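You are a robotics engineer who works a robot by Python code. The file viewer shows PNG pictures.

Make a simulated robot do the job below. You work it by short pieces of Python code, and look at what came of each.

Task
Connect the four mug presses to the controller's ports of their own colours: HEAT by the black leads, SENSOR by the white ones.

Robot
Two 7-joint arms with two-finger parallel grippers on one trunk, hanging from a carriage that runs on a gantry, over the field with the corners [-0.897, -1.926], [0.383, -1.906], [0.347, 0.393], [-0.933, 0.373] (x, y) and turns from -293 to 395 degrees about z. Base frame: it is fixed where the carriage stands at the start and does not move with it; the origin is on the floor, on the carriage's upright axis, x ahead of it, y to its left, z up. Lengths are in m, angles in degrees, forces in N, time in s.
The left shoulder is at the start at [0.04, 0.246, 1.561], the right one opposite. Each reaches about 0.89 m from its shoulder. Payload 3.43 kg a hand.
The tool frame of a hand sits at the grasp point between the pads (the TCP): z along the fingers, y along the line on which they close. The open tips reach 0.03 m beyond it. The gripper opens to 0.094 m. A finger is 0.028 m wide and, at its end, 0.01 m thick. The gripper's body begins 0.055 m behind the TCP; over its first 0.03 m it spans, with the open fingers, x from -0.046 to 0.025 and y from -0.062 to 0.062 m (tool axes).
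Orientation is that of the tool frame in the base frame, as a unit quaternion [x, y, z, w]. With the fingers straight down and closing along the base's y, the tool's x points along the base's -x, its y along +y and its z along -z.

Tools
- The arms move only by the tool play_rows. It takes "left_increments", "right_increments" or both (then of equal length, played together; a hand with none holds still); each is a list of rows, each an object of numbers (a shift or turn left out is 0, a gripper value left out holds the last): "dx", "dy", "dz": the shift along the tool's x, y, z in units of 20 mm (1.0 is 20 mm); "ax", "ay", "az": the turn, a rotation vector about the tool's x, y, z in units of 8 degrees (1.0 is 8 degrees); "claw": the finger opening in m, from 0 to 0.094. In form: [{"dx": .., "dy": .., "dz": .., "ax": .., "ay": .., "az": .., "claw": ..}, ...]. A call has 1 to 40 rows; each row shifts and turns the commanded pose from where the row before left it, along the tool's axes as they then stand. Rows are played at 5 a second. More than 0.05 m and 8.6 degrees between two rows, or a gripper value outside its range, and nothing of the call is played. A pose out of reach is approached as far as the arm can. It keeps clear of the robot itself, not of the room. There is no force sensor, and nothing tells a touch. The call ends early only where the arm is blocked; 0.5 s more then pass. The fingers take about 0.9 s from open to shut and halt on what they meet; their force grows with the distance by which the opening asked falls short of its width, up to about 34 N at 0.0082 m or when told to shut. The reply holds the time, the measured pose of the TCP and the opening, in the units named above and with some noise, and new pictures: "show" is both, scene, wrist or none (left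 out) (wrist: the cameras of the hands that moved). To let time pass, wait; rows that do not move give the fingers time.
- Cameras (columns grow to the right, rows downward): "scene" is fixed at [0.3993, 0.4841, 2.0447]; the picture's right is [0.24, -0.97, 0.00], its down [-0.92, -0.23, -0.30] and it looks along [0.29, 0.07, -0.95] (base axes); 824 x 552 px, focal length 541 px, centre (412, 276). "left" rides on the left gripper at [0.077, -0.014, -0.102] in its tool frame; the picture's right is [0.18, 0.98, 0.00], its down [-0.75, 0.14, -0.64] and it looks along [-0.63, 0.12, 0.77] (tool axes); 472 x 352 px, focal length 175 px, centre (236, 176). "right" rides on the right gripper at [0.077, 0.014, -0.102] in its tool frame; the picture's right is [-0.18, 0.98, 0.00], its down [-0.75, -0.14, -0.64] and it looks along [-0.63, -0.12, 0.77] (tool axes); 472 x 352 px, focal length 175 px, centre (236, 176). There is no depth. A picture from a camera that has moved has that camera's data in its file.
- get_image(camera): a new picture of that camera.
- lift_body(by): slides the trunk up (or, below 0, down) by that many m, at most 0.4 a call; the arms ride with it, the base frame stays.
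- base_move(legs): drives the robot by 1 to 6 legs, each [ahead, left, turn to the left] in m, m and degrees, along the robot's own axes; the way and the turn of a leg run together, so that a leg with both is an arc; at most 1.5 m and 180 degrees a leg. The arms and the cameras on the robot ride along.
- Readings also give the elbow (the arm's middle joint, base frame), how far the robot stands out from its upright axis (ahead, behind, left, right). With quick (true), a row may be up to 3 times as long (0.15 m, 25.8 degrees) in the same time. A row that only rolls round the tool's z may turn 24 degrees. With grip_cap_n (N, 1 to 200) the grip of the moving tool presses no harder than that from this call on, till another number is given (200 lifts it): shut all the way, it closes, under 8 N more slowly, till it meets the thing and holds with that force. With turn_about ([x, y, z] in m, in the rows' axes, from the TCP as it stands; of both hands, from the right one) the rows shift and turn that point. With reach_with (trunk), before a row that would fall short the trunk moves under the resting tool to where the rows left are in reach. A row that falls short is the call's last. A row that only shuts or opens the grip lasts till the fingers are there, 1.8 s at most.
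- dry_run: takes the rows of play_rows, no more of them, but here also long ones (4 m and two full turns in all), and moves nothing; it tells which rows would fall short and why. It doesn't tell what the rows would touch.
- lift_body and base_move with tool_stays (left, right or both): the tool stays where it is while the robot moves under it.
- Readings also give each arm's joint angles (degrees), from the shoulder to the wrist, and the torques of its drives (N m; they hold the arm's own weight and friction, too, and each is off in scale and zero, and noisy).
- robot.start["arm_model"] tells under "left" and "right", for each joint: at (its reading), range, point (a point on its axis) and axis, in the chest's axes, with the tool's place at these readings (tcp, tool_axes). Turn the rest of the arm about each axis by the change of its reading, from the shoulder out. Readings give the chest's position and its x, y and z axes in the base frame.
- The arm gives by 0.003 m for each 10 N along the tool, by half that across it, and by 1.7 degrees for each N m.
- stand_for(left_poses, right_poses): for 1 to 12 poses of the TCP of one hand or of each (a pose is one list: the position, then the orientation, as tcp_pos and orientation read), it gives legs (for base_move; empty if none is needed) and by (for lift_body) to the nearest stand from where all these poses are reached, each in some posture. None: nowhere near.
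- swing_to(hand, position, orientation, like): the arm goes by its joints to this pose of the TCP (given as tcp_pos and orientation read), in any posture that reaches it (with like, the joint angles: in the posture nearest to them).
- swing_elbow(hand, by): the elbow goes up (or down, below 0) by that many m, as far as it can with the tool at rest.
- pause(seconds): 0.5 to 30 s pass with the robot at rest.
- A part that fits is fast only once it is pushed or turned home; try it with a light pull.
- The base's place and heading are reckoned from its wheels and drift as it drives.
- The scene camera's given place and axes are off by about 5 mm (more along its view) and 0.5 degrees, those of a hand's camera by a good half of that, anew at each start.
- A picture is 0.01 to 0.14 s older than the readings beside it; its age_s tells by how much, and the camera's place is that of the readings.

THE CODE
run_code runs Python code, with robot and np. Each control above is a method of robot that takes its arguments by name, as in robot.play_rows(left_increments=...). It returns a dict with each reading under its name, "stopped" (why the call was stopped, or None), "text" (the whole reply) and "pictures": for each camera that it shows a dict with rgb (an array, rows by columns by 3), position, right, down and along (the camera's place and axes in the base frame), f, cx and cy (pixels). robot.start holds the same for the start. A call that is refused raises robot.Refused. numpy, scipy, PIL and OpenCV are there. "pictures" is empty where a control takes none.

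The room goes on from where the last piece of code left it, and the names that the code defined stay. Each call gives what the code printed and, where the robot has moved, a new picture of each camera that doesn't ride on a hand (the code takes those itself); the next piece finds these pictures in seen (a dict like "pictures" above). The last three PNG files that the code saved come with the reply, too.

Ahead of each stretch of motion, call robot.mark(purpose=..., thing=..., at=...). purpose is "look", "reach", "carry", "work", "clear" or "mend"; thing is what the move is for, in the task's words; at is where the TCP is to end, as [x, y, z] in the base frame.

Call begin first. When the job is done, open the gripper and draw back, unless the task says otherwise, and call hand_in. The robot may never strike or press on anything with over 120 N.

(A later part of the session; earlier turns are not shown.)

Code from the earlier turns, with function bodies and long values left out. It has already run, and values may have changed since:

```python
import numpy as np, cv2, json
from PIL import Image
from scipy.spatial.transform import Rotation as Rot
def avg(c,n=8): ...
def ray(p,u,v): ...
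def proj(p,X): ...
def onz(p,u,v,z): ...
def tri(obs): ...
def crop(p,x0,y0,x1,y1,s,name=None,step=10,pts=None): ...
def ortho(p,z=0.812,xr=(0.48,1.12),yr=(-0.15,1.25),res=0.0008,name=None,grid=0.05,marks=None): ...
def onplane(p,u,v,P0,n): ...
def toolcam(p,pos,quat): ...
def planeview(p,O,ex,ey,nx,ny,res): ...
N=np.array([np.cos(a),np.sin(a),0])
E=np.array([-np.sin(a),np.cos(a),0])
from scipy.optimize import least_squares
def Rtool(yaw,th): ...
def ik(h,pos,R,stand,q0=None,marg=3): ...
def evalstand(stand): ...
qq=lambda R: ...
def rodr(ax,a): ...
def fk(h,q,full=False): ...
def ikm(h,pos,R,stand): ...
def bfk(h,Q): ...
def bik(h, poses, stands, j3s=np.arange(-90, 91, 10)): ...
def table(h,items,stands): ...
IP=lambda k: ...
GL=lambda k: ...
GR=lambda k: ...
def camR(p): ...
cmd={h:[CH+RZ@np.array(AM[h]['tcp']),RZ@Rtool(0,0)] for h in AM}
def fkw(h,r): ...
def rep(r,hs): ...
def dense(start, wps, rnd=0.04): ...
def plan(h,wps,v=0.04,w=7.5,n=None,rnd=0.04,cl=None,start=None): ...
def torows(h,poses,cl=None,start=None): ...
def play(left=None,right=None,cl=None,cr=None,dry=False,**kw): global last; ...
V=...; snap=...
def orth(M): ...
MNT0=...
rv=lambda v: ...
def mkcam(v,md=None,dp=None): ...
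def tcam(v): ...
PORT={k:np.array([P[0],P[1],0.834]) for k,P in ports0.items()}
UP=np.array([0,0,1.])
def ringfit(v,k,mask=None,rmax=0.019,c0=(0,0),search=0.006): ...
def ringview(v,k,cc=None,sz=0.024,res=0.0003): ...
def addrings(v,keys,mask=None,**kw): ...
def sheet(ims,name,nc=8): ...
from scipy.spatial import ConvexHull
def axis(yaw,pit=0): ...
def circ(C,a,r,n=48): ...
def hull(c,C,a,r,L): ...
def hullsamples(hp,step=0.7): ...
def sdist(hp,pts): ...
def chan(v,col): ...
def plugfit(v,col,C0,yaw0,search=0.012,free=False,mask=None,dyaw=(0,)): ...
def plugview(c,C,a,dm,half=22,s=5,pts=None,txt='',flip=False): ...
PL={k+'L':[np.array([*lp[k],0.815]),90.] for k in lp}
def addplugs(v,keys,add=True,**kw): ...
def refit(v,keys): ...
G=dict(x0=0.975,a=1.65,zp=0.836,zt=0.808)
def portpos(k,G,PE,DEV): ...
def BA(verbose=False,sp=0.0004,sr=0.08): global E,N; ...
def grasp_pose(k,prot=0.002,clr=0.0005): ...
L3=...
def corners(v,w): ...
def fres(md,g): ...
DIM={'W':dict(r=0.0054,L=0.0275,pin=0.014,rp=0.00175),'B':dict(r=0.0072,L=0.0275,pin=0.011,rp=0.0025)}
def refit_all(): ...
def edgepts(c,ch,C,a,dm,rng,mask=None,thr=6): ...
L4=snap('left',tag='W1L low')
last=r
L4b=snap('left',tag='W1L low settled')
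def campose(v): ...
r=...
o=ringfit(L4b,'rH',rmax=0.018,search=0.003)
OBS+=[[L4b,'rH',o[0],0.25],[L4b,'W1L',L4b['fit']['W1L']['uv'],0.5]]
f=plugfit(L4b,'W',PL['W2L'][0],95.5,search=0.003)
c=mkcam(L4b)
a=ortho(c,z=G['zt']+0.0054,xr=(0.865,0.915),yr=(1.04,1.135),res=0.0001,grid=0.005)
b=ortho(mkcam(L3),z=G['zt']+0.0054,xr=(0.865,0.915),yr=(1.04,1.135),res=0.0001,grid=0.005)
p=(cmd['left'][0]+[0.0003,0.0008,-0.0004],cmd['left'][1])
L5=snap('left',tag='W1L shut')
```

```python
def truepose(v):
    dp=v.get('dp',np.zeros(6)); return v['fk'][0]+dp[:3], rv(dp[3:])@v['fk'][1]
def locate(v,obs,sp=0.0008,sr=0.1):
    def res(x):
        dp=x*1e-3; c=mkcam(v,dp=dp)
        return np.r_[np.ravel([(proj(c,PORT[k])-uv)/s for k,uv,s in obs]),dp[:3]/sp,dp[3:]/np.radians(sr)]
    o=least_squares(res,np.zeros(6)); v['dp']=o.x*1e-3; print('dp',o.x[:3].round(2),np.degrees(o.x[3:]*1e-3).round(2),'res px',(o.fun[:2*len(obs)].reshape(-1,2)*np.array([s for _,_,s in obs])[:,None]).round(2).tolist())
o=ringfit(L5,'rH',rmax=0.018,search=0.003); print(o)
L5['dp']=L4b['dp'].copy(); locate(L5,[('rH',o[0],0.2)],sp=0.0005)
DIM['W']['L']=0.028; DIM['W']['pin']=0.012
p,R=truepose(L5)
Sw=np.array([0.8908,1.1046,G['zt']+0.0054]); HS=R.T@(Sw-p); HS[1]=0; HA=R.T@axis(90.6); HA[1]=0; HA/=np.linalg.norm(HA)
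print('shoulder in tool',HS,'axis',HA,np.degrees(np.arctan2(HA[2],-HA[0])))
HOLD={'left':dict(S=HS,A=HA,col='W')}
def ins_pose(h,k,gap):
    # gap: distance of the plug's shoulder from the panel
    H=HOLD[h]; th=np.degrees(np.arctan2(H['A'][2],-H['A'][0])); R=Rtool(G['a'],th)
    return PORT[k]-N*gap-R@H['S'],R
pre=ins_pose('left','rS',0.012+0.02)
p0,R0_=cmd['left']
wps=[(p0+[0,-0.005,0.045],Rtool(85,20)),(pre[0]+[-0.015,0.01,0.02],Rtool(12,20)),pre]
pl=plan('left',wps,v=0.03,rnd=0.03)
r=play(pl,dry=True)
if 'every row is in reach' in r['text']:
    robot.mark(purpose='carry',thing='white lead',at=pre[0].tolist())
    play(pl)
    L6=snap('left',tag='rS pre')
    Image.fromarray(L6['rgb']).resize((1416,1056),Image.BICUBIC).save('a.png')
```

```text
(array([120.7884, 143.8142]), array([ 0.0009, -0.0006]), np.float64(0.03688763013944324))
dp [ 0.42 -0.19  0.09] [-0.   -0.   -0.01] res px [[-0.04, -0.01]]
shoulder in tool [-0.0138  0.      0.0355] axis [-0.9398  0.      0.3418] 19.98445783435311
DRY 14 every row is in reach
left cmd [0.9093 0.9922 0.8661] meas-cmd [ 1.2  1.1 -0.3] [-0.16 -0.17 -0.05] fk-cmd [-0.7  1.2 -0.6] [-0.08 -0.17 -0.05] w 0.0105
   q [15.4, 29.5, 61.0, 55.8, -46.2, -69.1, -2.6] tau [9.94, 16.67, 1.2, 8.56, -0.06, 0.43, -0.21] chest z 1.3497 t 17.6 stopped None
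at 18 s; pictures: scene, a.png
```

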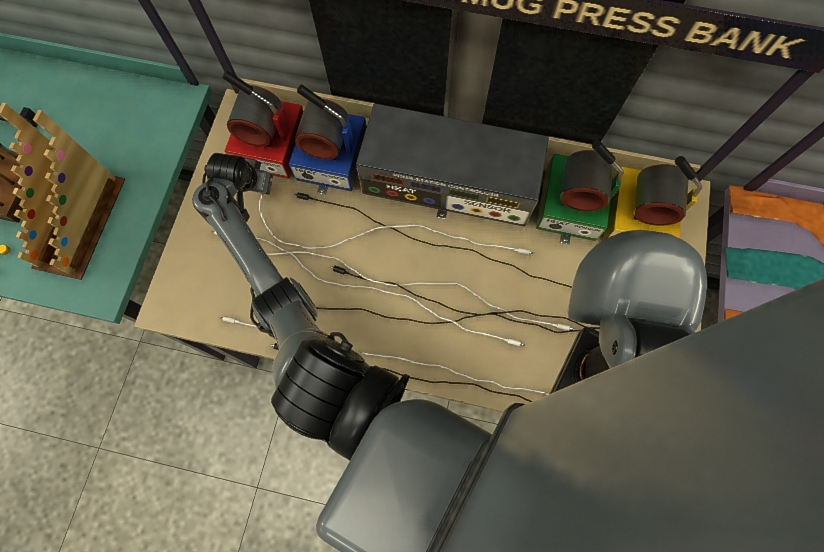

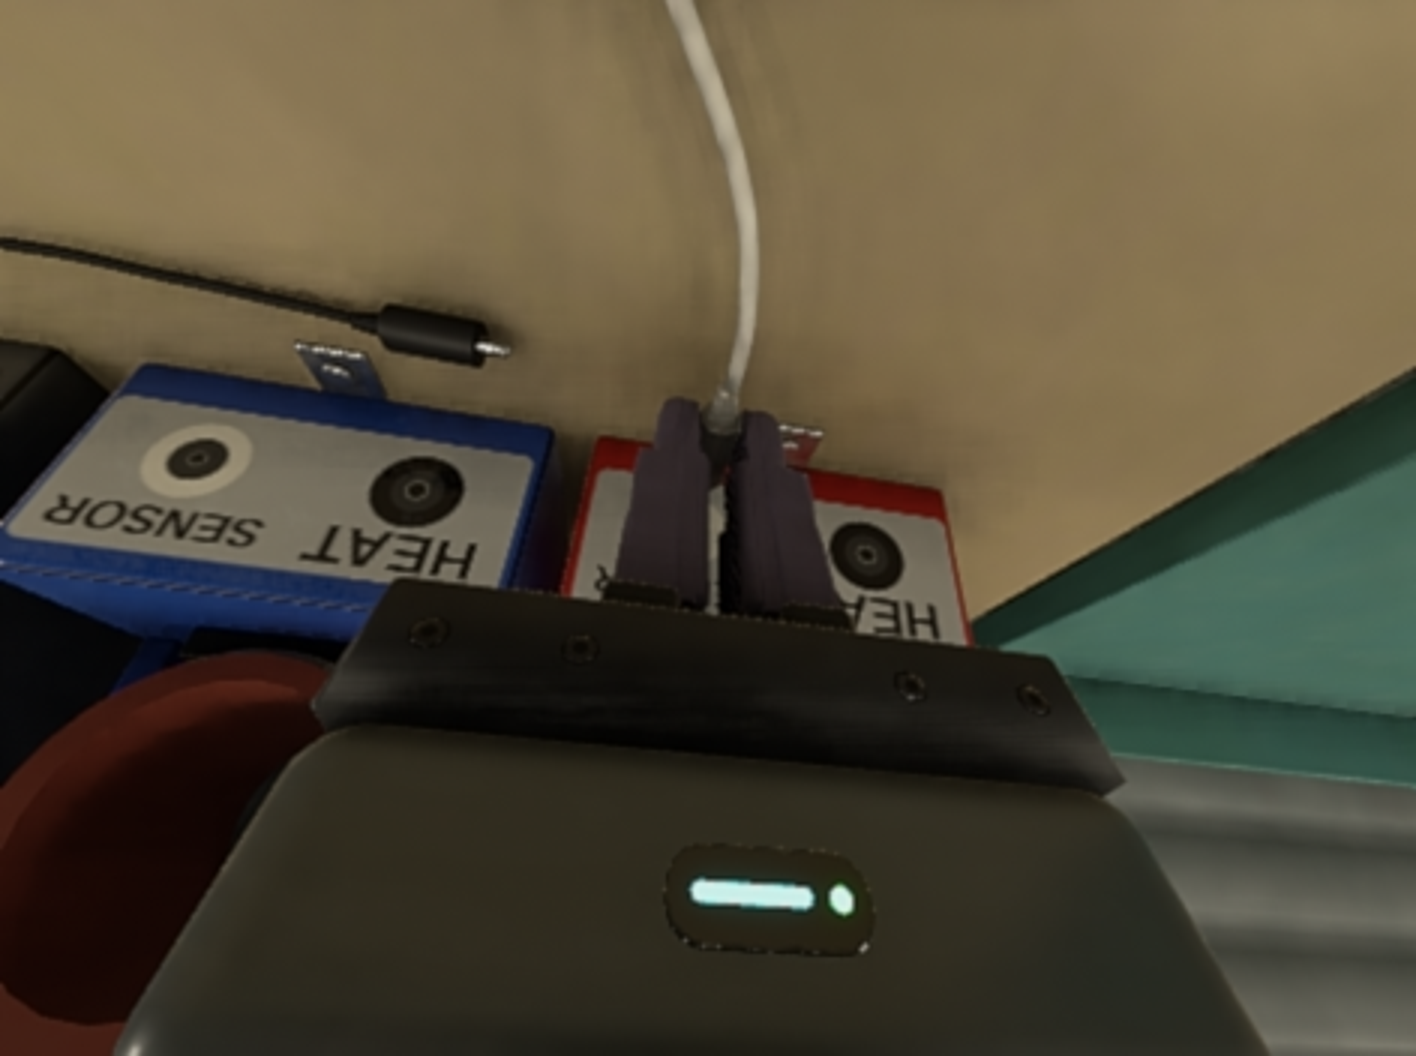

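```python
def handmask(v,w):
    c=tcam(v); m=np.full((352,472),255,np.uint8)
    def box(x,y,z):
        X=np.array([[a,b,d] for a in x for b in y for d in z]); uv=proj(c,X); cv2.fillConvexPoly(m,uv[ConvexHull(uv).vertices].round().astype(np.int32),0)
    for s in (-1,1):
        box((-0.015,0.015),(s*(w/2-0.001),s*(w/2+0.0125)),(0.0,0.031)); box((-0.017,0.017),(s*(w/2-0.003),s*(w/2+0.018)),(-0.056,0.011))
    box((-0.03,0.026),(-0.044,0.044),(-0.085,-0.056))
    if w<0.02: box((-0.03,0.03),(-0.008,0.008),(0.0,0.045))
    return cv2.erode(m,np.ones((3,3),np.uint8))>0
def visrings(v,w,maxd=0.33,minfrac=0.75,skip=()):
    c=mkcam(v); m=handmask(v,w); ks=[]
    for k,P in PORT.items():
        if k in skip or np.linalg.norm(P-c['position'])>maxd or (P-c['position'])@c['along']<0.03: continue
        uv=proj(c,circ(P,N,0.016,24)).round().astype(int); ok=(uv[:,0]>1)&(uv[:,0]<470)&(uv[:,1]>1)&(uv[:,1]<350)
        if ok.any() and m[uv[ok,1],uv[ok,0]].sum()/24>=minfrac: ks.append(k)
    return ks,m
ks,m=visrings(L6,0.0105); print(ks)
ims=addrings(L6,ks,mask=m,rmax=0.018,search=0.003)
f=plugfit(L6,'B',PL['B1L'][0],PL['B1L'][1],search=0.003); L6['fit']={'B1L':f}; OBS.append([L6,'B1L',f['uv'],0.25]); print(f['C'],PL['B1L'],f['rms'])
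BA(True)
def tiperr(v,k):
    h=v['h']; p,R=truepose(v); H=HOLD[h]; S=p+R@H['S']; A=R@H['A']; T=S+A*DIM[H['col']]['pin']; d=T-PORT[k]
    print('%s pin tip: gap %.1f  left %.2f  up %.2f mm;  axis yaw %.2f pitch %.2f'%(k,-d@N*1e3,d@E*1e3,d[2]*1e3,np.degrees(np.arcsin(A@E)),np.degrees(np.arcsin(A[2]))))
    return d
tiperr(L6,'rS')
def gain(im,g=0.6): return np.clip(255*(im/255.)**g,0,255).astype(np.uint8)
def handview(v,k=None,s=8):
    h=v['h']; c=tcam(v); H=HOLD[h]; dm=DIM[H['col']]; u=proj(c,H['S']); x0,y0=int(u[0])-30,int(u[1])-42
    o=gain(crop(v,x0,y0,x0+64,y0+80,s)); T=lambda p:(((p-[x0,y0]+.5)*s-.5)*16).round().astype(np.int32)
    for C in (H['S'],H['S']-H['A']*dm['L']):
        for q in T(proj(c,circ(C,H['A'],dm['r'],24))): cv2.circle(o,tuple(int(z) for z in q),16,(255,0,255),-1,cv2.LINE_AA,4)
    if k:
        cw=mkcam(v)
        for rr in (0.015,0.0078):
            for q in T(proj(cw,circ(PORT[k],N,rr,40))): cv2.circle(o,tuple(int(z) for z in q),16,(0,255,255),-1,cv2.LINE_AA,4)
    return o
Image.fromarray(np.hstack([handview(L5),handview(L6,'rS')])).save('b.png'); sheet(ims,'a.png',4)
```

```text
['bH', 'bS']
bH [138.79 163.  ] [0.1 0.3] s=0.033
bS [ 65.5 152.5] [0.1 0.3] s=0.020
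[0.9256 0.9052 0.8065] [array([0.9257, 0.9043, 0.8065]), 89.50214175802137] 0.2364493614816945
left [ 1.5 -0.9 -1. ] [0.22 0.28 0.11] sd [0.3 0.3 0.5] [0.08 0.1  0.09]
right [ 1.4  1.2 -2.1] [ 0.09 -0.08 -0.02] sd [0.5 0.4 0.6] [0.11 0.17 0.1 ]
scene [4.4 1.9 0.5] [ 0.36  0.09 -0.43] sd [5.4 4.  2.4] [0.16 0.25 0.07]
{'x0': 0.9747, 'a': 0.9689, 'zp': 0.8377, 'zt': 0.799} sd [0.0006 0.0686 0.0006 0.0006] dev {'r': np.float64(-0.1), 'b': np.float64(0.1), 'c': np.float64(0.0), 'g': np.float64(-0.0), 'y': np.float64(0.0)} chi 0.46
{'rH': 1.0631, 'rS': 0.9931, 'bH': 0.8984, 'bS': 0.8283, 'cHg': 0.7274, 'cHr': 0.6817, 'cHy': 0.6355, 'cHb': 0.5896, 'cSb': 0.5176, 'cSy': 0.4713, 'cSr': 0.4253, 'cSg': 0.3792, 'gH': 0.2782, 'gS': 0.208, 'yH': 0.113, 'yS': 0.0426}
scene   rH(0.1,0.1) rS(-0.1,0.0) bH(0.1,-0.0) bS(0.0,-0.0) cHg(-0.0,0.0) cHr(-0.0,0.0) cHy(-0.0,0.0) cHb(-0.1,0.0) cSb(0.0,-0.1) cSy(0.0,-0.0) cSr(0.0,-0.0) cSg(0.0,-0.0) gH(0.0,-0.1) gS(0.0,-0.0) yH(0.0,-0.0) yS(-0.1,-0.0) B1L(-0.1,0.0) B2L(0.0,0.0) B3L(0.2,0.1) B4L(-0.0,-0.0) B1R(0.1,0.1) B2R(-0.1,0.0) B3R(-0.1,0.0) B4R(-0.0,0.0) W1L(0.3,0.0) W2L(0.1,-0.1) W3L(-0.3,0.1) W4L(-1.8,-0.5) W1R(-0.0,-0.0) W2R(0.3,0.1) W3R(0.1,0.1) W4R(0.0,-0.0)
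left  [-0.6  0.   0.1] rH(-0.1,0.1) gS(-0.1,0.0) yH(-0.0,-0.0) yS(-0.1,-0.0) rS(-0.1,-0.0) B3L(0.1,0.0) B2L(0.0,0.0) W3L(-0.3,-0.2) W2L(0.6,-0.3) W1L(0.5,-0.6) W2R(0.2,-0.2)
right  [-0.1 -0.  -0. ] cHb(-0.1,-0.1) cSb(-0.0,-0.0) cSy(0.0,0.0) cSr(0.0,-0.0) gH(0.0,0.0) gS(0.1,-0.0) yH(0.0,0.0) B1R(-0.1,0.1) B2R(-0.2,-0.0) B3R(-0.0,-0.1) W3R(0.1,0.0)
left  [-0.1  0.1 -0. ] bS(0.1,-0.1) bH(0.0,0.0) rH(-0.1,0.0) B1L(0.2,0.2) W1L(0.8,0.4) W2L(-0.2,0.1) W3L(-0.1,0.1) W4L(-0.1,-0.4)
right  [0.3 0.1 0.2] yS(0.1,0.1) yH(-0.0,-0.1) B1R(0.1,0.0) B2R(0.1,0.1) B3R(0.0,0.1)
left W1L hover [-0.  -0.1 -0.2] W1L(-0.0,-0.6) W2L(-0.0,-0.5) rH(0.0,0.1)
left W1L low settled [ 0.5 -0.  -0. ] rH(-0.0,0.0) W1L(-0.3,-0.1) W2L(-0.1,-0.2)
left rS pre [-0.  -0.1 -0.1] bH(0.0,-0.0) bS(0.0,-0.1) B1L(-0.1,0.1)
rS pin tip: gap 20.5  left 1.05  up -0.76 mm;  axis yaw -0.07 pitch 0.16
at 18 s; pictures: b.png, a.png
```

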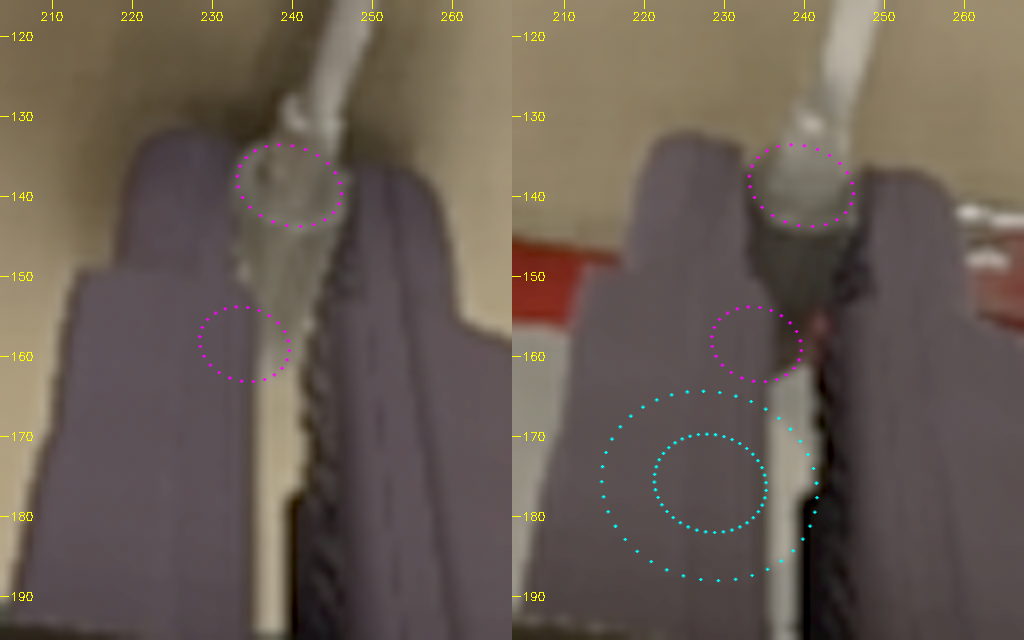

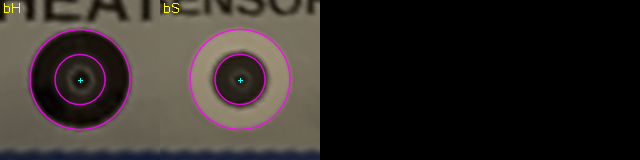

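```python
def handmask(v,w):
    c=tcam(v); m=np.full((352,472),255,np.uint8)
    def box(x,y,z):
        X=np.array([[a,b,d] for a in x for b in y for d in z]); uv=proj(c,X); cv2.fillConvexPoly(m,uv[ConvexHull(uv).vertices].round().astype(np.int32),0)
    for s in (-1,1):
        box((-0.014,0.014),(s*(w/2),s*(w/2+0.0115)),(0.0,0.0305)); box((-0.016,0.016),(s*(w/2-0.002),s*(w/2+0.016)),(-0.056,0.011))
    box((-0.03,0.025),(-0.043,0.043),(-0.085,-0.057))
    if w<0.02: box((-0.03,0.03),(-0.008,0.008),(0.0,0.045))
    return cv2.erode(m,np.ones((3,3),np.uint8))>0
ks,m=visrings(L6,0.0105,minfrac=0.6); print(ks)
addrings(L6,['rH'],mask=m,rmax=0.018,search=0.003); BA()
d=tiperr(L6,'rS')
tgt=cmd['left'][0]-d-N*0.003
robot.mark(purpose='work',thing='white lead',at=(tgt+N*0.015).tolist())
mid=cmd['left'][0]-(d-N*(d@N))+N*0.008
play([(mid,cmd['left'][1]),(tgt-N*0.002,cmd['left'][1]),(tgt,cmd['left'][1])])
def look(h,k,w,tag='',skip=(),ba=False,show=True):
    v=snap(h,tag=k+tag); ks,m=visrings(v,w,minfrac=0.6,skip=skip); obs=[]; ims=[]
    for kk in ks:
        o=ringfit(v,kk,m,rmax=0.018,search=0.003)
        if o is None: continue
        print(kk,(o[1]*1e3).round(1),'s=%.3f'%o[2],end='; ')
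        ims.append(ringview(v,kk,o[1]))
        if o[2]<0.12: obs.append((kk,o[0],0.2))
    print()
    if obs: locate(v,obs,sp=0.0005,sr=0.08)
    v['obs']=obs; v['ims']=ims
    return v,tiperr(v,k)
L7,d=look('left','rS',0.0105)
o=cv2.resize(L7['rgb'],(858,640),interpolation=cv2.INTER_CUBIC); o[cv2.resize(m.astype(np.uint8),(858,640))==0,0]+=25
Image.fromarray(np.hstack([handview(L7,'rS'),o])).save('a.png')
```

```text
['rH', 'bH', 'bS']
rH [288.47 184.48] [0. 0.] s=0.025
left [ 1.5 -0.9 -0.9] [0.22 0.28 0.11] sd [0.3 0.3 0.5] [0.08 0.1  0.09]
right [ 1.4  1.2 -2.1] [ 0.09 -0.08 -0.02] sd [0.5 0.4 0.6] [0.11 0.17 0.1 ]
scene [4.4 1.9 0.5] [ 0.36  0.09 -0.43] sd [5.4 4.  2.4] [0.15 0.25 0.07]
{'x0': 0.9747, 'a': 0.9692, 'zp': 0.8377, 'zt': 0.799} sd [0.0006 0.0685 0.0005 0.0006] dev {'r': np.float64(-0.1), 'b': np.float64(0.1), 'c': np.float64(0.0), 'g': np.float64(-0.0), 'y': np.float64(0.0)} chi 0.46
rS pin tip: gap 20.5  left 1.03  up -0.77 mm;  axis yaw -0.07 pitch 0.16
left cmd [0.9268 0.9915 0.8669] meas-cmd [1.6 1.4 0.6] [-0.16 -0.17 -0.05] fk-cmd [-0.4  0.3 -0.7] [-0.11 -0.22 -0.03] w 0.0105
   q [17.4, 31.2, 57.8, 52.2, -43.3, -67.6, -3.4] tau [11.02, 16.06, 1.54, 9.33, -0.1, 0.4, -0.18] chest z 1.3497 t 18.5 stopped None
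rH [-1.2  0.5] s=0.024; bH [-0.4  0.7] s=0.028; bS [-0.1  0.8] s=0.019; 
dp [-0.62  0.68 -0.18] [0.04 0.01 0.  ] res px [[0.13, 0.02], [0.0, -0.01], [-0.0, -0.06]]
rS pin tip: gap 3.3  left -0.04  up -0.19 mm;  axis yaw -0.04 pitch 0.21
at 19 s; pictures: scene, a.png
```

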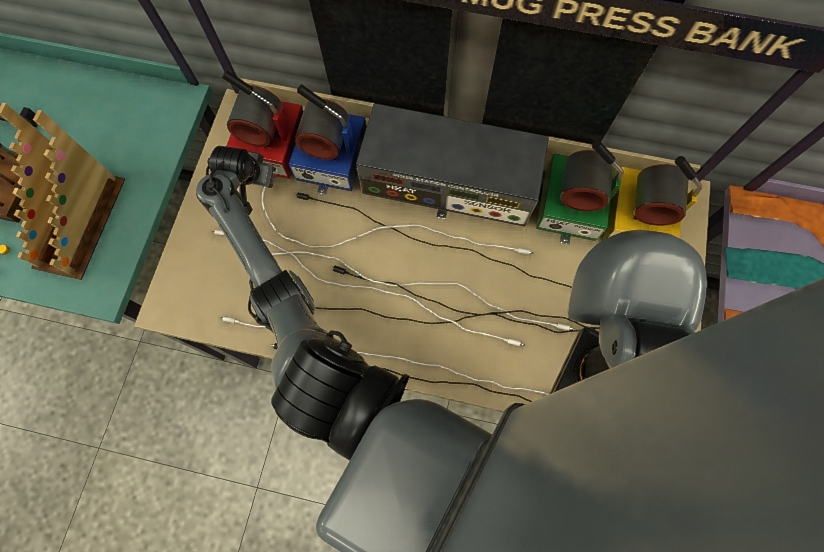

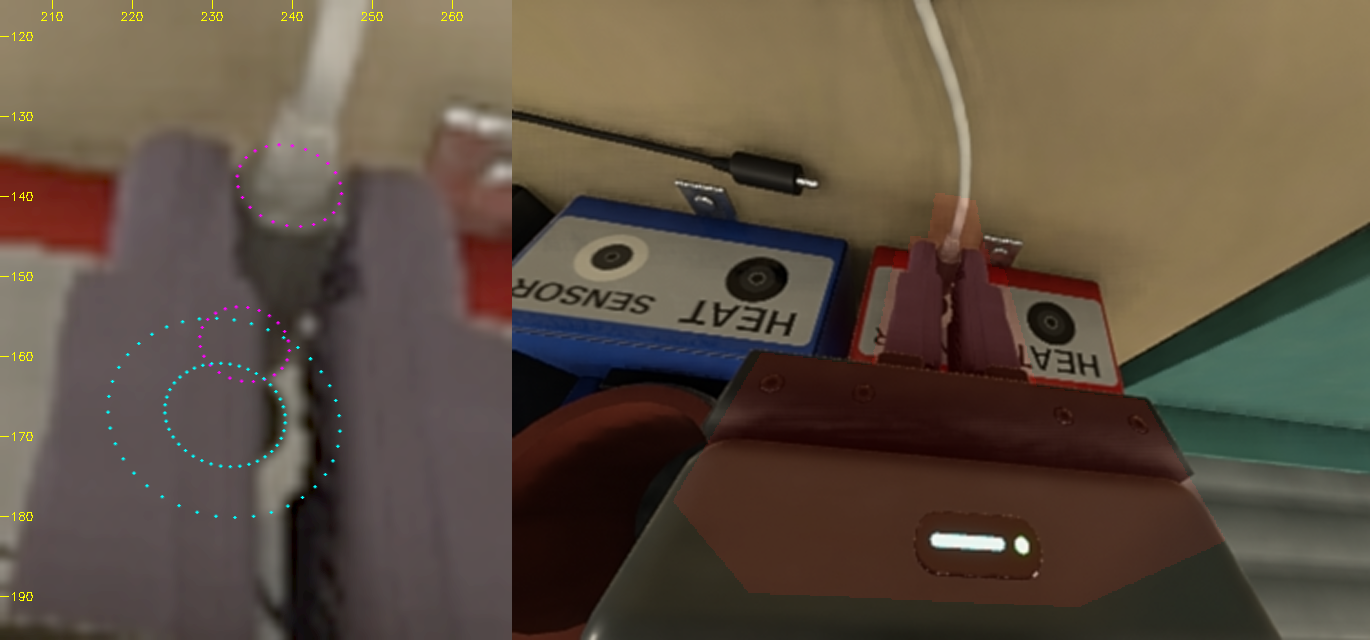

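```python
def feed(h,d,depths,corr=1.0):
    # d: pin tip minus port; depths: pin tip depth for each row
    p,R=cmd[h]; lat=d-N*(d@N)
    return [(p-corr*lat+N*(x-d@N),R) for x in depths]
play(feed('left',d,[-0.001,0.0015,0.0035]))
L8,d=look('left','rS',0.0105)
Image.fromarray(np.hstack([handview(L7,'rS'),handview(L8,'rS')])).save('a.png')
```

```text
left cmd [0.9336 0.9916 0.8671] meas-cmd [-0.5  1.2  1.4] [-0.25 -0.05 -0.18] fk-cmd [-1.5 -0.2 -0.7] [-0.25 -0.12 -0.16] w 0.0105
   q [18.3, 31.9, 56.8, 50.6, -42.4, -67.2, -3.9] tau [12.2, 16.74, 1.58, 8.54, 0.22, 0.79, -0.14] chest z 1.3498 t 19.4 stopped None
rH [-1.9  0.5] s=0.022; bH [-0.7  0.7] s=0.036; bS [-0.2  0.8] s=0.020; 
dp [-0.86  1.09  0.02] [0.05 0.01 0.  ] res px [[0.21, 0.05], [-0.0, -0.01], [-0.0, -0.07]]
rS pin tip: gap -2.2  left -0.29  up 0.13 mm;  axis yaw -0.18 pitch 0.10
at 19 s; pictures: scene, a.png
```

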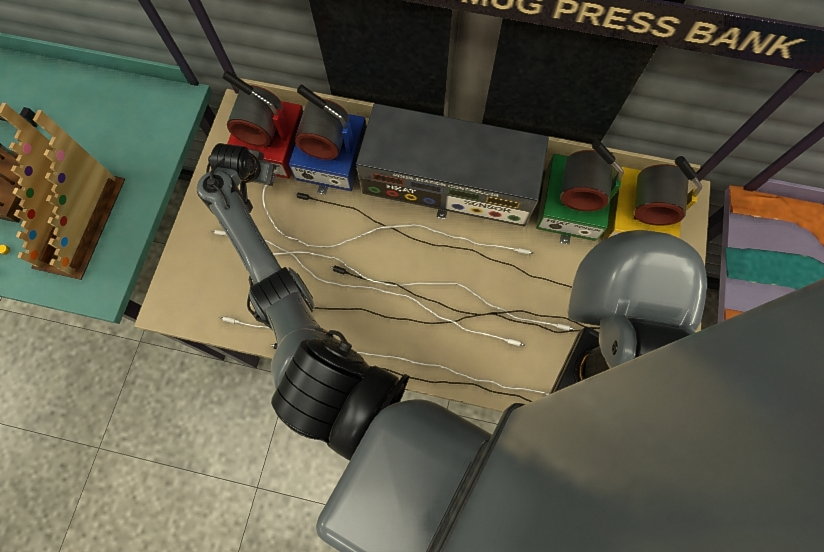

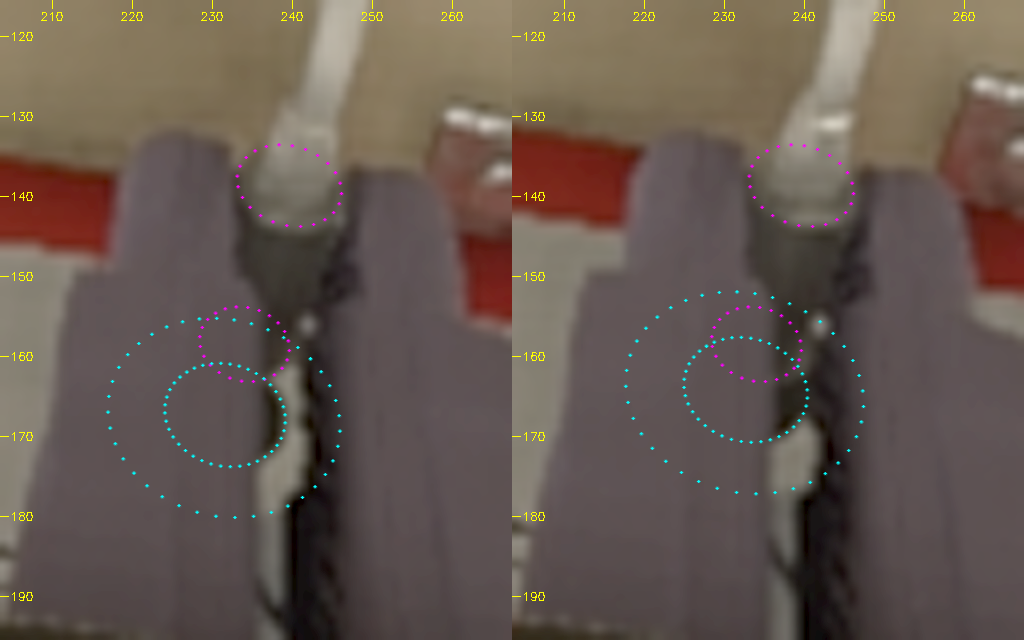

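```python
def fwd(h,steps,lat=None):
    p,R=cmd[h]; lat=np.zeros(3) if lat is None else lat
    return [(p+N*s+lat,R) for s in steps]
play(fwd('left',[0.002,0.0045]))
L9,d=look('left','rS',0.0105)
Image.fromarray(np.hstack([handview(L8,'rS'),handview(L9,'rS')])).save('a.png')
```

```text
left cmd [0.9381 0.9917 0.8671] meas-cmd [-1.1  1.3 -0.4] [-0.38 -0.05 -0.09] fk-cmd [-2.4  0.4 -1.2] [-0.31  0.03 -0.07] w 0.0105
   q [18.9, 32.5, 56.0, 49.3, -41.6, -66.8, -4.2] tau [11.98, 16.56, 1.18, 9.3, 0.28, 1.1, -0.09] chest z 1.3497 t 20.1 stopped None
rH [-0.9 -0.3] s=0.027; bH [-0.1  0.3] s=0.030; bS [0.6 0.5] s=0.020; 
dp [-0.67  0.45  0.4 ] [ 0.07  0.   -0.07] res px [[0.1, 0.17], [0.07, -0.01], [-0.07, -0.13]]
rS pin tip: gap -5.9  left -0.32  up -0.09 mm;  axis yaw -0.16 pitch -0.04
at 20 s; pictures: scene, a.png
```

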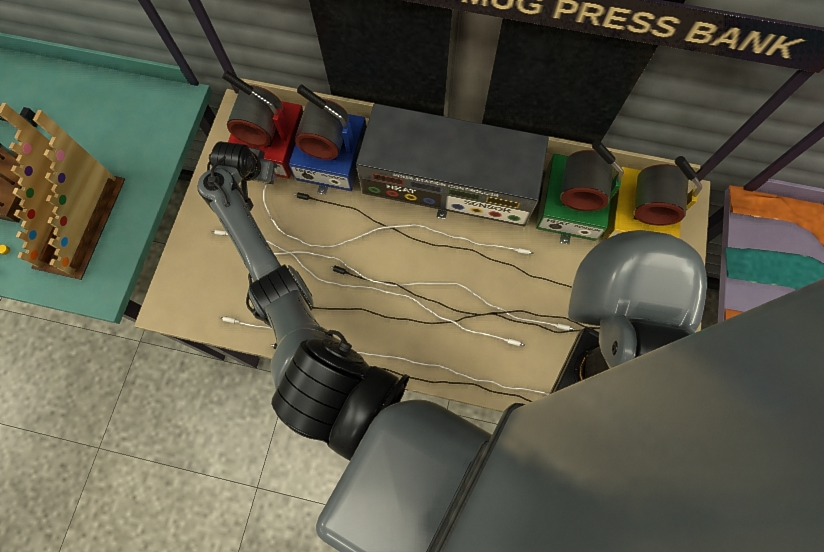

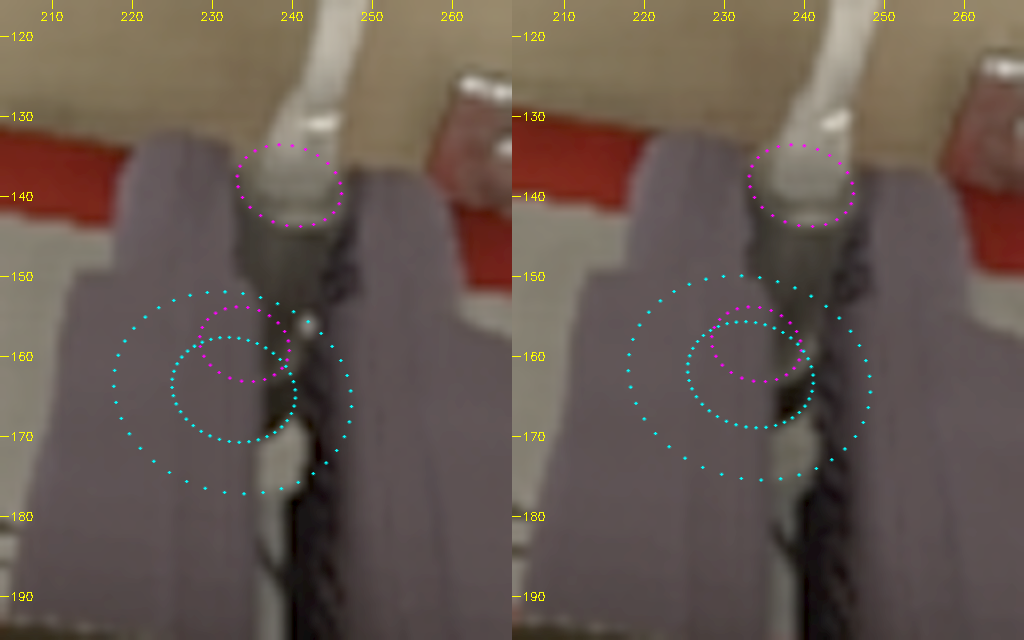

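```python
play(fwd('left',[0.003,0.006,0.0085,0.0085]))
L10,d=look('left','rS',0.0105)
Image.fromarray(np.hstack([handview(L9,'rS'),handview(L10,'rS')])).save('a.png')
```

```text
left cmd [0.9466 0.9919 0.8671] meas-cmd [-8.5  2.1 -0.6] [-0.35  1.09 -0.31] fk-cmd [-6.2  0.5  2. ] [-0.21  1.   -0.25] w 0.0105
   q [20.0, 33.5, 54.4, 47.4, -40.5, -67.0, -4.6] tau [17.61, 15.94, 0.52, 10.35, 0.23, 3.36, -0.11] chest z 1.3524 t 21.2 stopped None
rH [-2.5  6.3] s=0.031; bH [1.4 6.1] s=0.037; bS [3. 6.] s=0.018; 
dp [-2.98  0.35 -3.58] [ 0.03  0.08 -0.  ] res px [[0.15, -0.41], [-0.0, -0.17], [0.03, -0.11]]
rS pin tip: gap -7.7  left -0.24  up -1.52 mm;  axis yaw -0.27 pitch -1.08
at 21 s; pictures: scene, a.png
```

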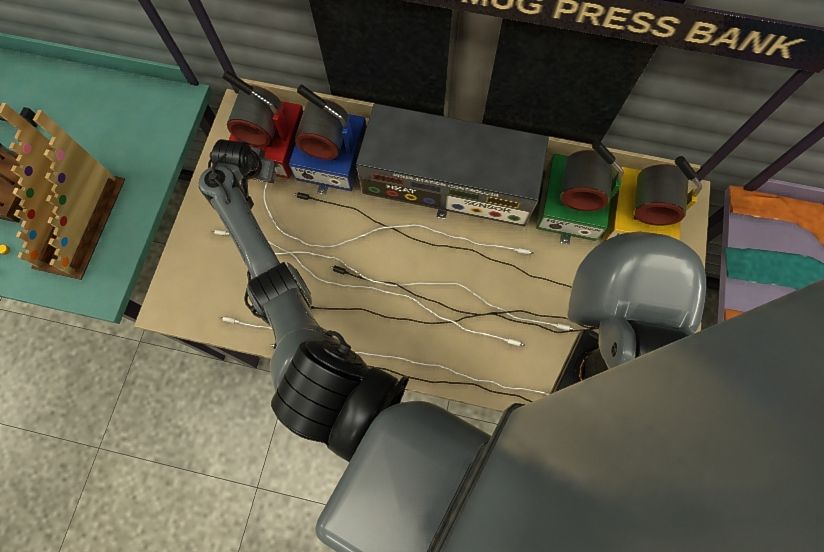

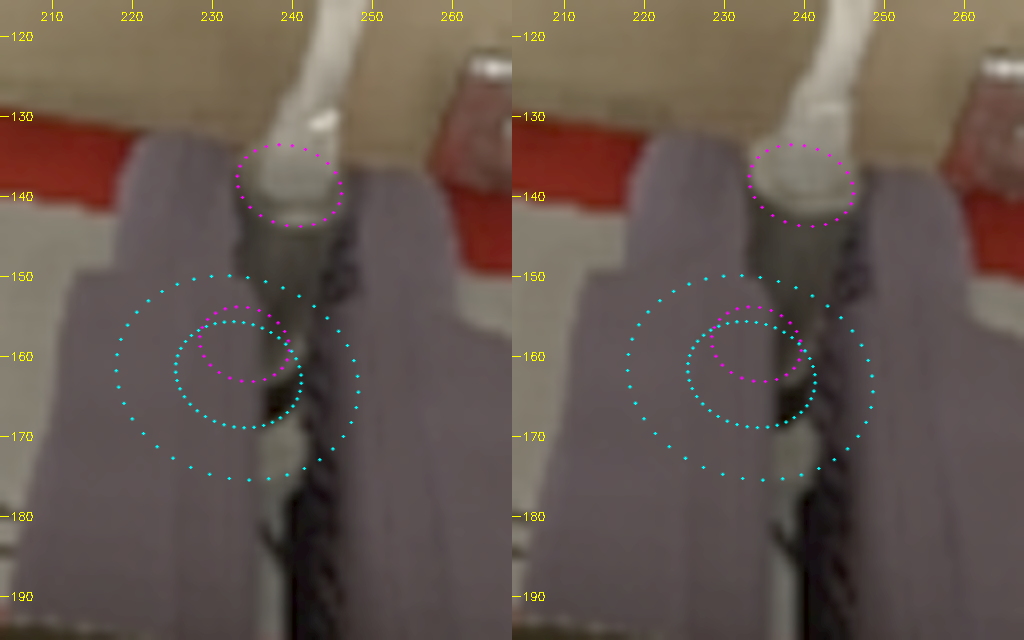

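```python
for v in (L6,L7,L8,L9,L10):
    r=v['read']; print(r['chest position'],r['chest axes'][0],r['chest axes'][2],r['robot x, y, heading'],r['left_tcp_pos'])
for v in (L7,L8,L9,L10):
    print([(k,uv.round(2).tolist()) for k,uv,_ in v['obs']])
    locate(v,v['obs'],sp=0.005,sr=0.1); tiperr(v,'rS')
S=avg('scene',8)
Image.fromarray(np.hstack([gain(crop(S,225,140,305,215,9)),gain(crop(L10,195,110,275,185,9)),])).save('a.png')
```

```text
[0.3415, 0.3876, 1.3497] [0.9636, -0.2675, 0.0] [0.0, 0.0001, 1.0] [0.3432, 0.3859, -15.4] [0.9105, 0.9933, 0.8658]
[0.3415, 0.3876, 1.3497] [0.9636, -0.2675, 0.0] [0.0, 0.0001, 1.0] [0.3432, 0.3858, -15.4] [0.9284, 0.9929, 0.8675]
[0.3412, 0.3875, 1.3498] [0.9636, -0.2674, -0.0003] [0.0003, 0.0001, 1.0] [0.3432, 0.3858, -15.4] [0.9331, 0.9928, 0.8685]
[0.3411, 0.3874, 1.3497] [0.9636, -0.2675, -0.0004] [0.0005, 0.0002, 1.0] [0.3432, 0.3858, -15.4] [0.937, 0.993, 0.8667]
[0.3409, 0.3876, 1.3524] [0.9636, -0.2672, -0.0021] [0.0022, 0.0002, 1.0] [0.3431, 0.3858, -15.4] [0.9381, 0.994, 0.8665]
[('rH', [296.11, 176.91]), ('bH', [134.74, 152.77]), ('bS', [54.72, 140.81])]
dp [-0.74  0.77 -0.15] [ 0.03  0.   -0.01] res px [[0.01, 0.03], [-0.04, 0.01], [0.03, -0.03]]
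rS pin tip: gap 3.4  left 0.04  up -0.16 mm;  axis yaw -0.05 pitch 0.22
[('rH', [298.75, 174.14]), ('bH', [133.41, 149.0]), ('bS', [51.42, 136.54])]
dp [-1.02  1.24  0.1 ] [ 0.05  0.   -0.01] res px [[0.02, 0.04], [-0.06, 0.0], [0.04, -0.04]]
rS pin tip: gap -2.0  left -0.15  up 0.21 mm;  axis yaw -0.19 pitch 0.11
[('rH', [300.63, 172.44]), ('bH', [131.98, 146.61]), ('bS', [48.34, 133.78])]
dp [-0.78  0.52  0.5 ] [ 0.09  0.   -0.08] res px [[-0.04, 0.12], [0.05, -0.0], [-0.02, -0.09]]
rS pin tip: gap -5.7  left -0.24  up 0.01 mm;  axis yaw -0.17 pitch -0.03
[('rH', [301.62, 172.99]), ('bH', [130.74, 146.75]), ('bS', [45.68, 133.72])]
dp [-3.23  0.4  -3.83] [-0.02  0.    0.03] res px [[0.02, -0.05], [-0.05, 0.02], [0.02, 0.01]]
rS pin tip: gap -7.5  left -0.20  up -1.71 mm;  axis yaw -0.23 pitch -1.00
at 21 s; pictures: a.png
```

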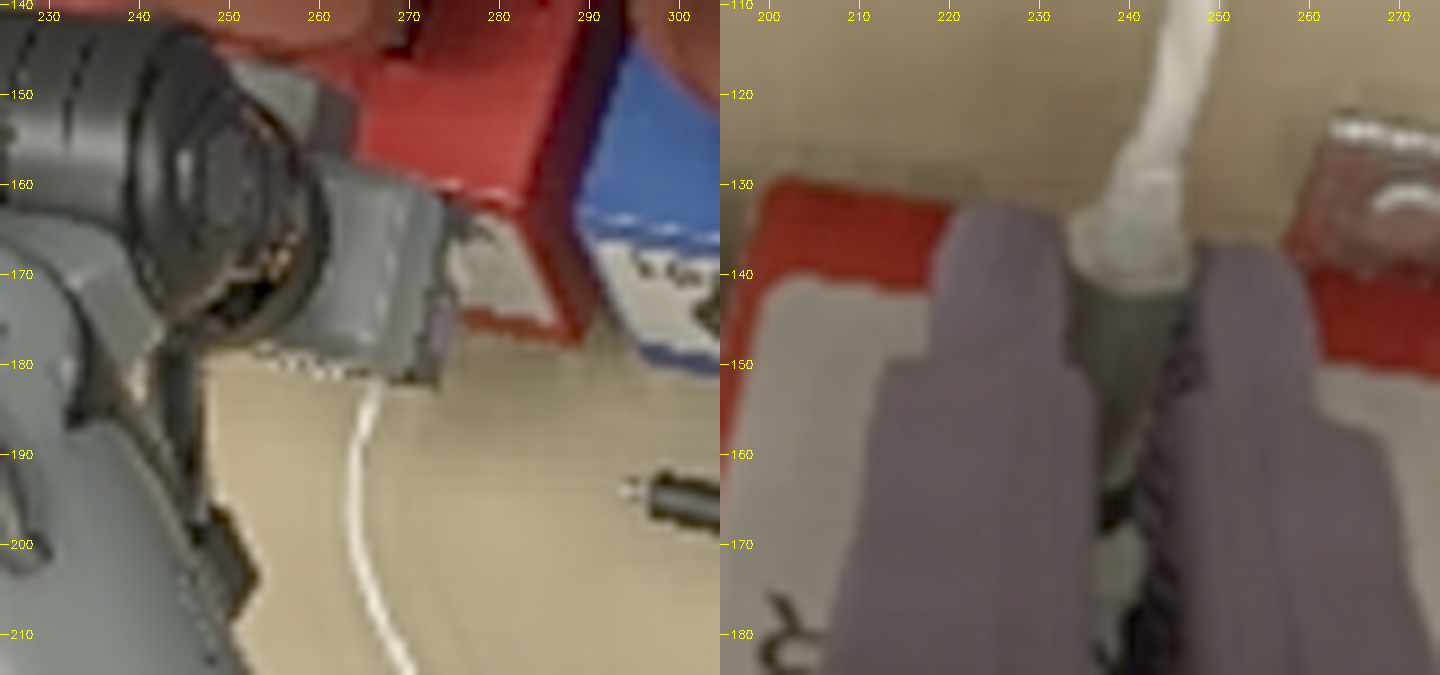

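```python
def measpose(h,r):
    return np.array(r[h+'_tcp_pos'])-[0.0015,0.001,0], Rot.from_quat(r[h+'_orientation']).as_matrix()
def look(h,k,w,tag='',skip=(),sp=0.002):
    v=snap(h,tag=k+tag)
    pm,Rm=measpose(h,last); pf,Rf=v['fk']
    v['dp']=np.r_[(pm-pf)*(1.0 if np.linalg.norm(pm-pf)>0.002 else 0.3),0.5*Rot.from_matrix(Rm@Rf.T).as_rotvec()]
    v['fk']=truepose(v); v['dp']=np.zeros(6)
    ks,m=visrings(v,w,minfrac=0.6,skip=skip); obs=[]; ims=[]
    for kk in ks:
        o=ringfit(v,kk,m,rmax=0.018,search=0.0045)
        if o is None: continue
        print(kk,(o[1]*1e3).round(1),'s=%.3f'%o[2],end='; ')
        ims.append(ringview(v,kk,o[1]))
        if o[2]<0.12: obs.append((kk,o[0],0.15))
    print()
    if obs: locate(v,obs,sp=sp,sr=0.08)
    v['obs']=obs; v['ims']=ims
    return v,tiperr(v,k)
p,R=cmd['left']
play([(p+UP*0.0017,R),(p+UP*0.002+N*0.002,R),(p+UP*0.0023+N*0.004,R),(p+UP*0.0023+N*0.004,R)])
L11,d=look('left','rS',0.0105)
Image.fromarray(np.hstack([handview(L9,'rS'),handview(L10,'rS'),handview(L11,'rS')])).save('a.png')
```

```text
left cmd [0.9506 0.9919 0.8694] meas-cmd [-6.9  1.  -2.3] [-0.06  1.57 -0.03] fk-cmd [-5.6  0.3  0.9] [-0.11  1.35  0.  ] w 0.0105
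   q [20.8, 34.0, 53.3, 46.4, -39.5, -67.0, -4.7] tau [19.13, 16.48, 0.82, 12.08, -0.33, 3.73, -0.13] chest z 1.3523 t 22.2 stopped None
rH [-0.  0.] s=0.055; bH [-0.  0.] s=0.083; bS [-0.  0.] s=0.057; 
dp [0. 0. 0.] [0. 0. 0.] res px [[0.0, 0.0], [0.0, 0.0], [0.0, 0.0]]
rS pin tip: gap -12.3  left -0.90  up -0.18 mm;  axis yaw -0.03 pitch -1.46
at 22 s; pictures: scene, a.png
```

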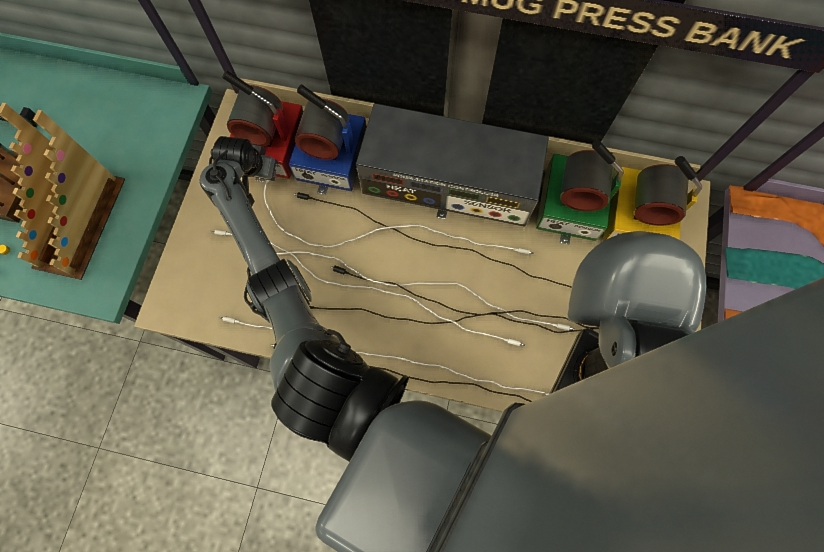

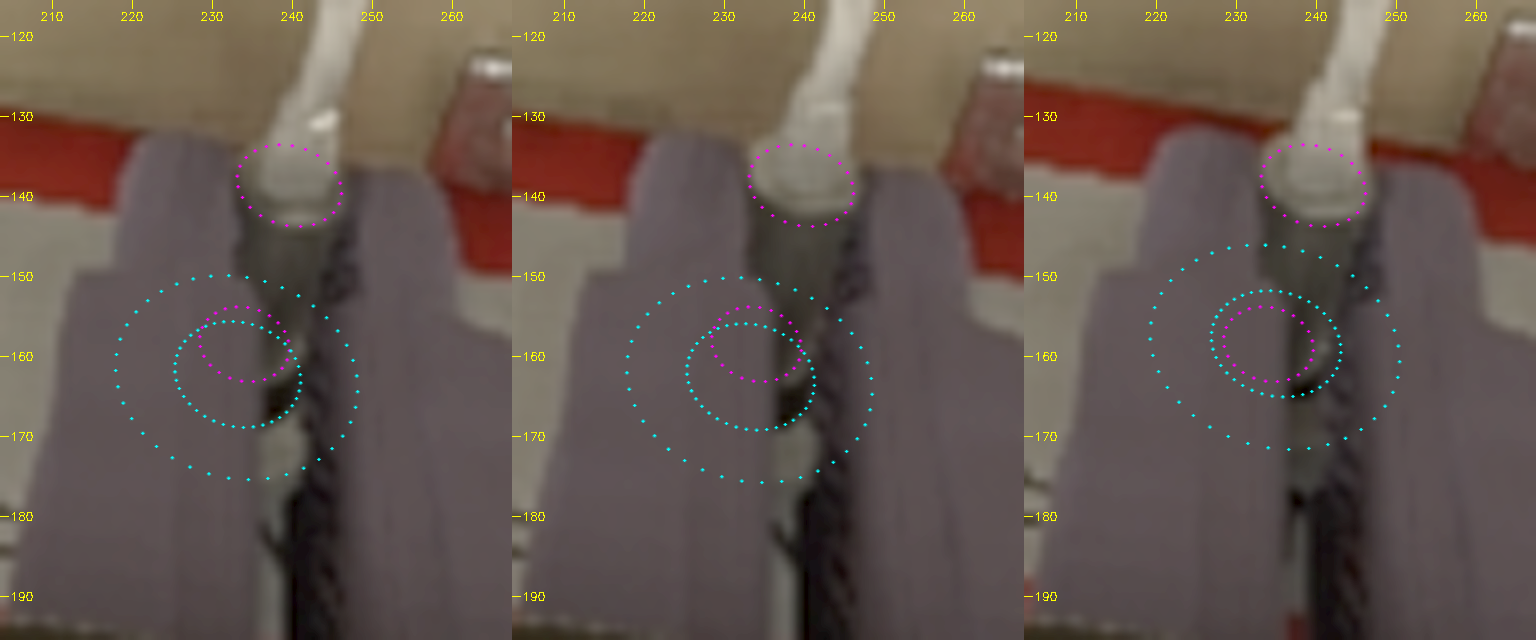

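```python
import inspect
def ringfit(v,k,mask=None,rmax=0.018,c0=(0,0),search=0.0045,rmin=0.0):
    c=mkcam(v); P=PORT[k]; im=v['rgb'].astype(float); H,W=im.shape[:2]
    ring=proj(c,P+0.028*(np.cos(np.linspace(0,6.3,30))[:,None]*E+np.sin(np.linspace(0,6.3,30))[:,None]*UP))
    u0,v0=np.maximum(np.floor(ring.min(0)).astype(int),0); u1,v1=np.minimum(np.ceil(ring.max(0)).astype(int),[W-1,H-1])
    uu,vv=np.meshgrid(np.arange(u0,u1+1),np.arange(v0,v1+1)); uu=uu.ravel(); vv=vv.ravel()
    if mask is not None: ok=mask[vv,uu]; uu=uu[ok]; vv=vv[ok]
    if len(uu)<30: return None
    d=c['along']+np.outer((uu-c['cx'])/c['f'],c['right'])+np.outer((vv-c['cy'])/c['f'],c['down'])
    X=c['position']+d*(((P-c['position'])@N)/(d@N))[:,None]
    ab=np.c_[(X-P)@E,(X-P)@UP]; col=im[vv,uu]; col=np.c_[col@[.3,.59,.11],0.5*(col[:,0]-col[:,1]),0.5*(col[:,2]-col[:,1])]
    kn=np.arange(0,rmax+0.008,0.0012); D=np.diff(np.eye(len(kn)),axis=0)
    def res(cc,sel):
        rr=np.linalg.norm(ab[sel]-cc,axis=1); B=np.maximum(0,1-np.abs(rr[:,None]-kn)/0.0012)
        w=np.linalg.solve(B.T@B+0.05*D.T@D,B.T@col[sel]); return (B@w-col[sel]).ravel()
    def pick(cc):
        rr=np.linalg.norm(ab-cc,axis=1); return (rr<rmax)&(rr>=rmin)
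    best=None; g=np.arange(-search,search+1e-9,0.0015)
    for a in g:
        for b in g:
            cc=np.array([a,b])+c0; sel=pick(cc)
            if sel.sum()<25: continue
            s=np.mean(res(cc,sel)**2)/np.mean((col[sel]-col[sel].mean(0))**2)
            if best is None or s<best[0]: best=(s,cc)
    if best is None: return None
    cc=best[1]
    for it in range(2):
        sel=pick(cc)
        o=least_squares(lambda x:res(cc+x*1e-3,sel),np.zeros(2),loss='soft_l1',f_scale=6); cc=cc+o.x*1e-3
    s=np.mean(res(cc,sel)**2)/np.mean((col[sel]-col[sel].mean(0))**2)
    return proj(c,P+cc[0]*E+cc[1]*UP),cc,s
m=handmask(L11,0.0105); obs=[(k,ringfit(L11,k,m)[0],0.15) for k in ['rH','bH','bS']]
locate(L11,obs,sp=0.002,sr=0.08); d=tiperr(L11,'rS')
for o in OBS:
    if o[1] in PORT and o[0] is L6:
        n=ringfit(L6,o[1],handmask(L6,0.0105)); print(o[1],n[0]-o[2]); o[2]=n[0]
Image.fromarray(np.hstack([handview(L10,'rS'),handview(L11,'rS')])).save('a.png')
```

```text
dp [ 0.03  0.57 -0.27] [ 0.03  0.   -0.05] res px [[-0.02, 0.01], [0.04, 0.07], [-0.02, -0.08]]
rS pin tip: gap -12.3  left -0.34  up -0.45 mm;  axis yaw -0.08 pitch -1.46
bH [-0.0037 -0.0004]
bS [-0.0018  0.003 ]
rH [ 0.0001 -0.    ]
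at 22 s; pictures: a.png
```

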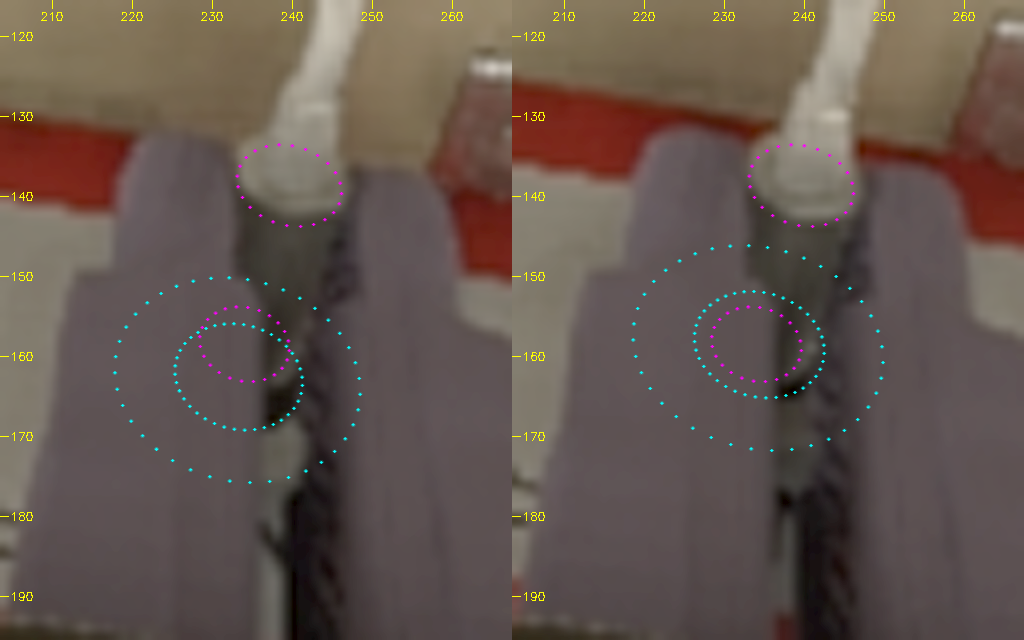

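```python
p,R=cmd['left']
play([(p+UP*0.0006+N*0.0025,R)]*2)
L12,d=look('left','rS',0.0105)
Image.fromarray(np.hstack([handview(L11,'rS'),handview(L12,'rS')])).save('a.png')
```

```text
left cmd [0.9531 0.992  0.87  ] meas-cmd [-9.4  1.  -2.9] [-0.15  1.57 -0.16] fk-cmd [-6.6  0.3  1.3] [-0.22  1.4  -0.22] w 0.0105
   q [21.2, 34.3, 53.1, 45.8, -39.5, -67.0, -4.9] tau [20.27, 16.96, 0.6, 11.73, 0.14, 4.06, -0.16] chest z 1.3524 t 22.9 stopped None
rH [-0.6  0.1] s=0.028; bH [-0.8  0.1] s=0.033; bS [-0.7  0.2] s=0.015; 
dp [ 0.11  0.67 -0.23] [ 0.01  0.   -0.01] res px [[-0.0, -0.01], [0.01, 0.06], [-0.0, -0.05]]
rS pin tip: gap -12.4  left -0.29  up -0.43 mm;  axis yaw -0.23 pitch -1.49
at 23 s; pictures: scene, a.png
```

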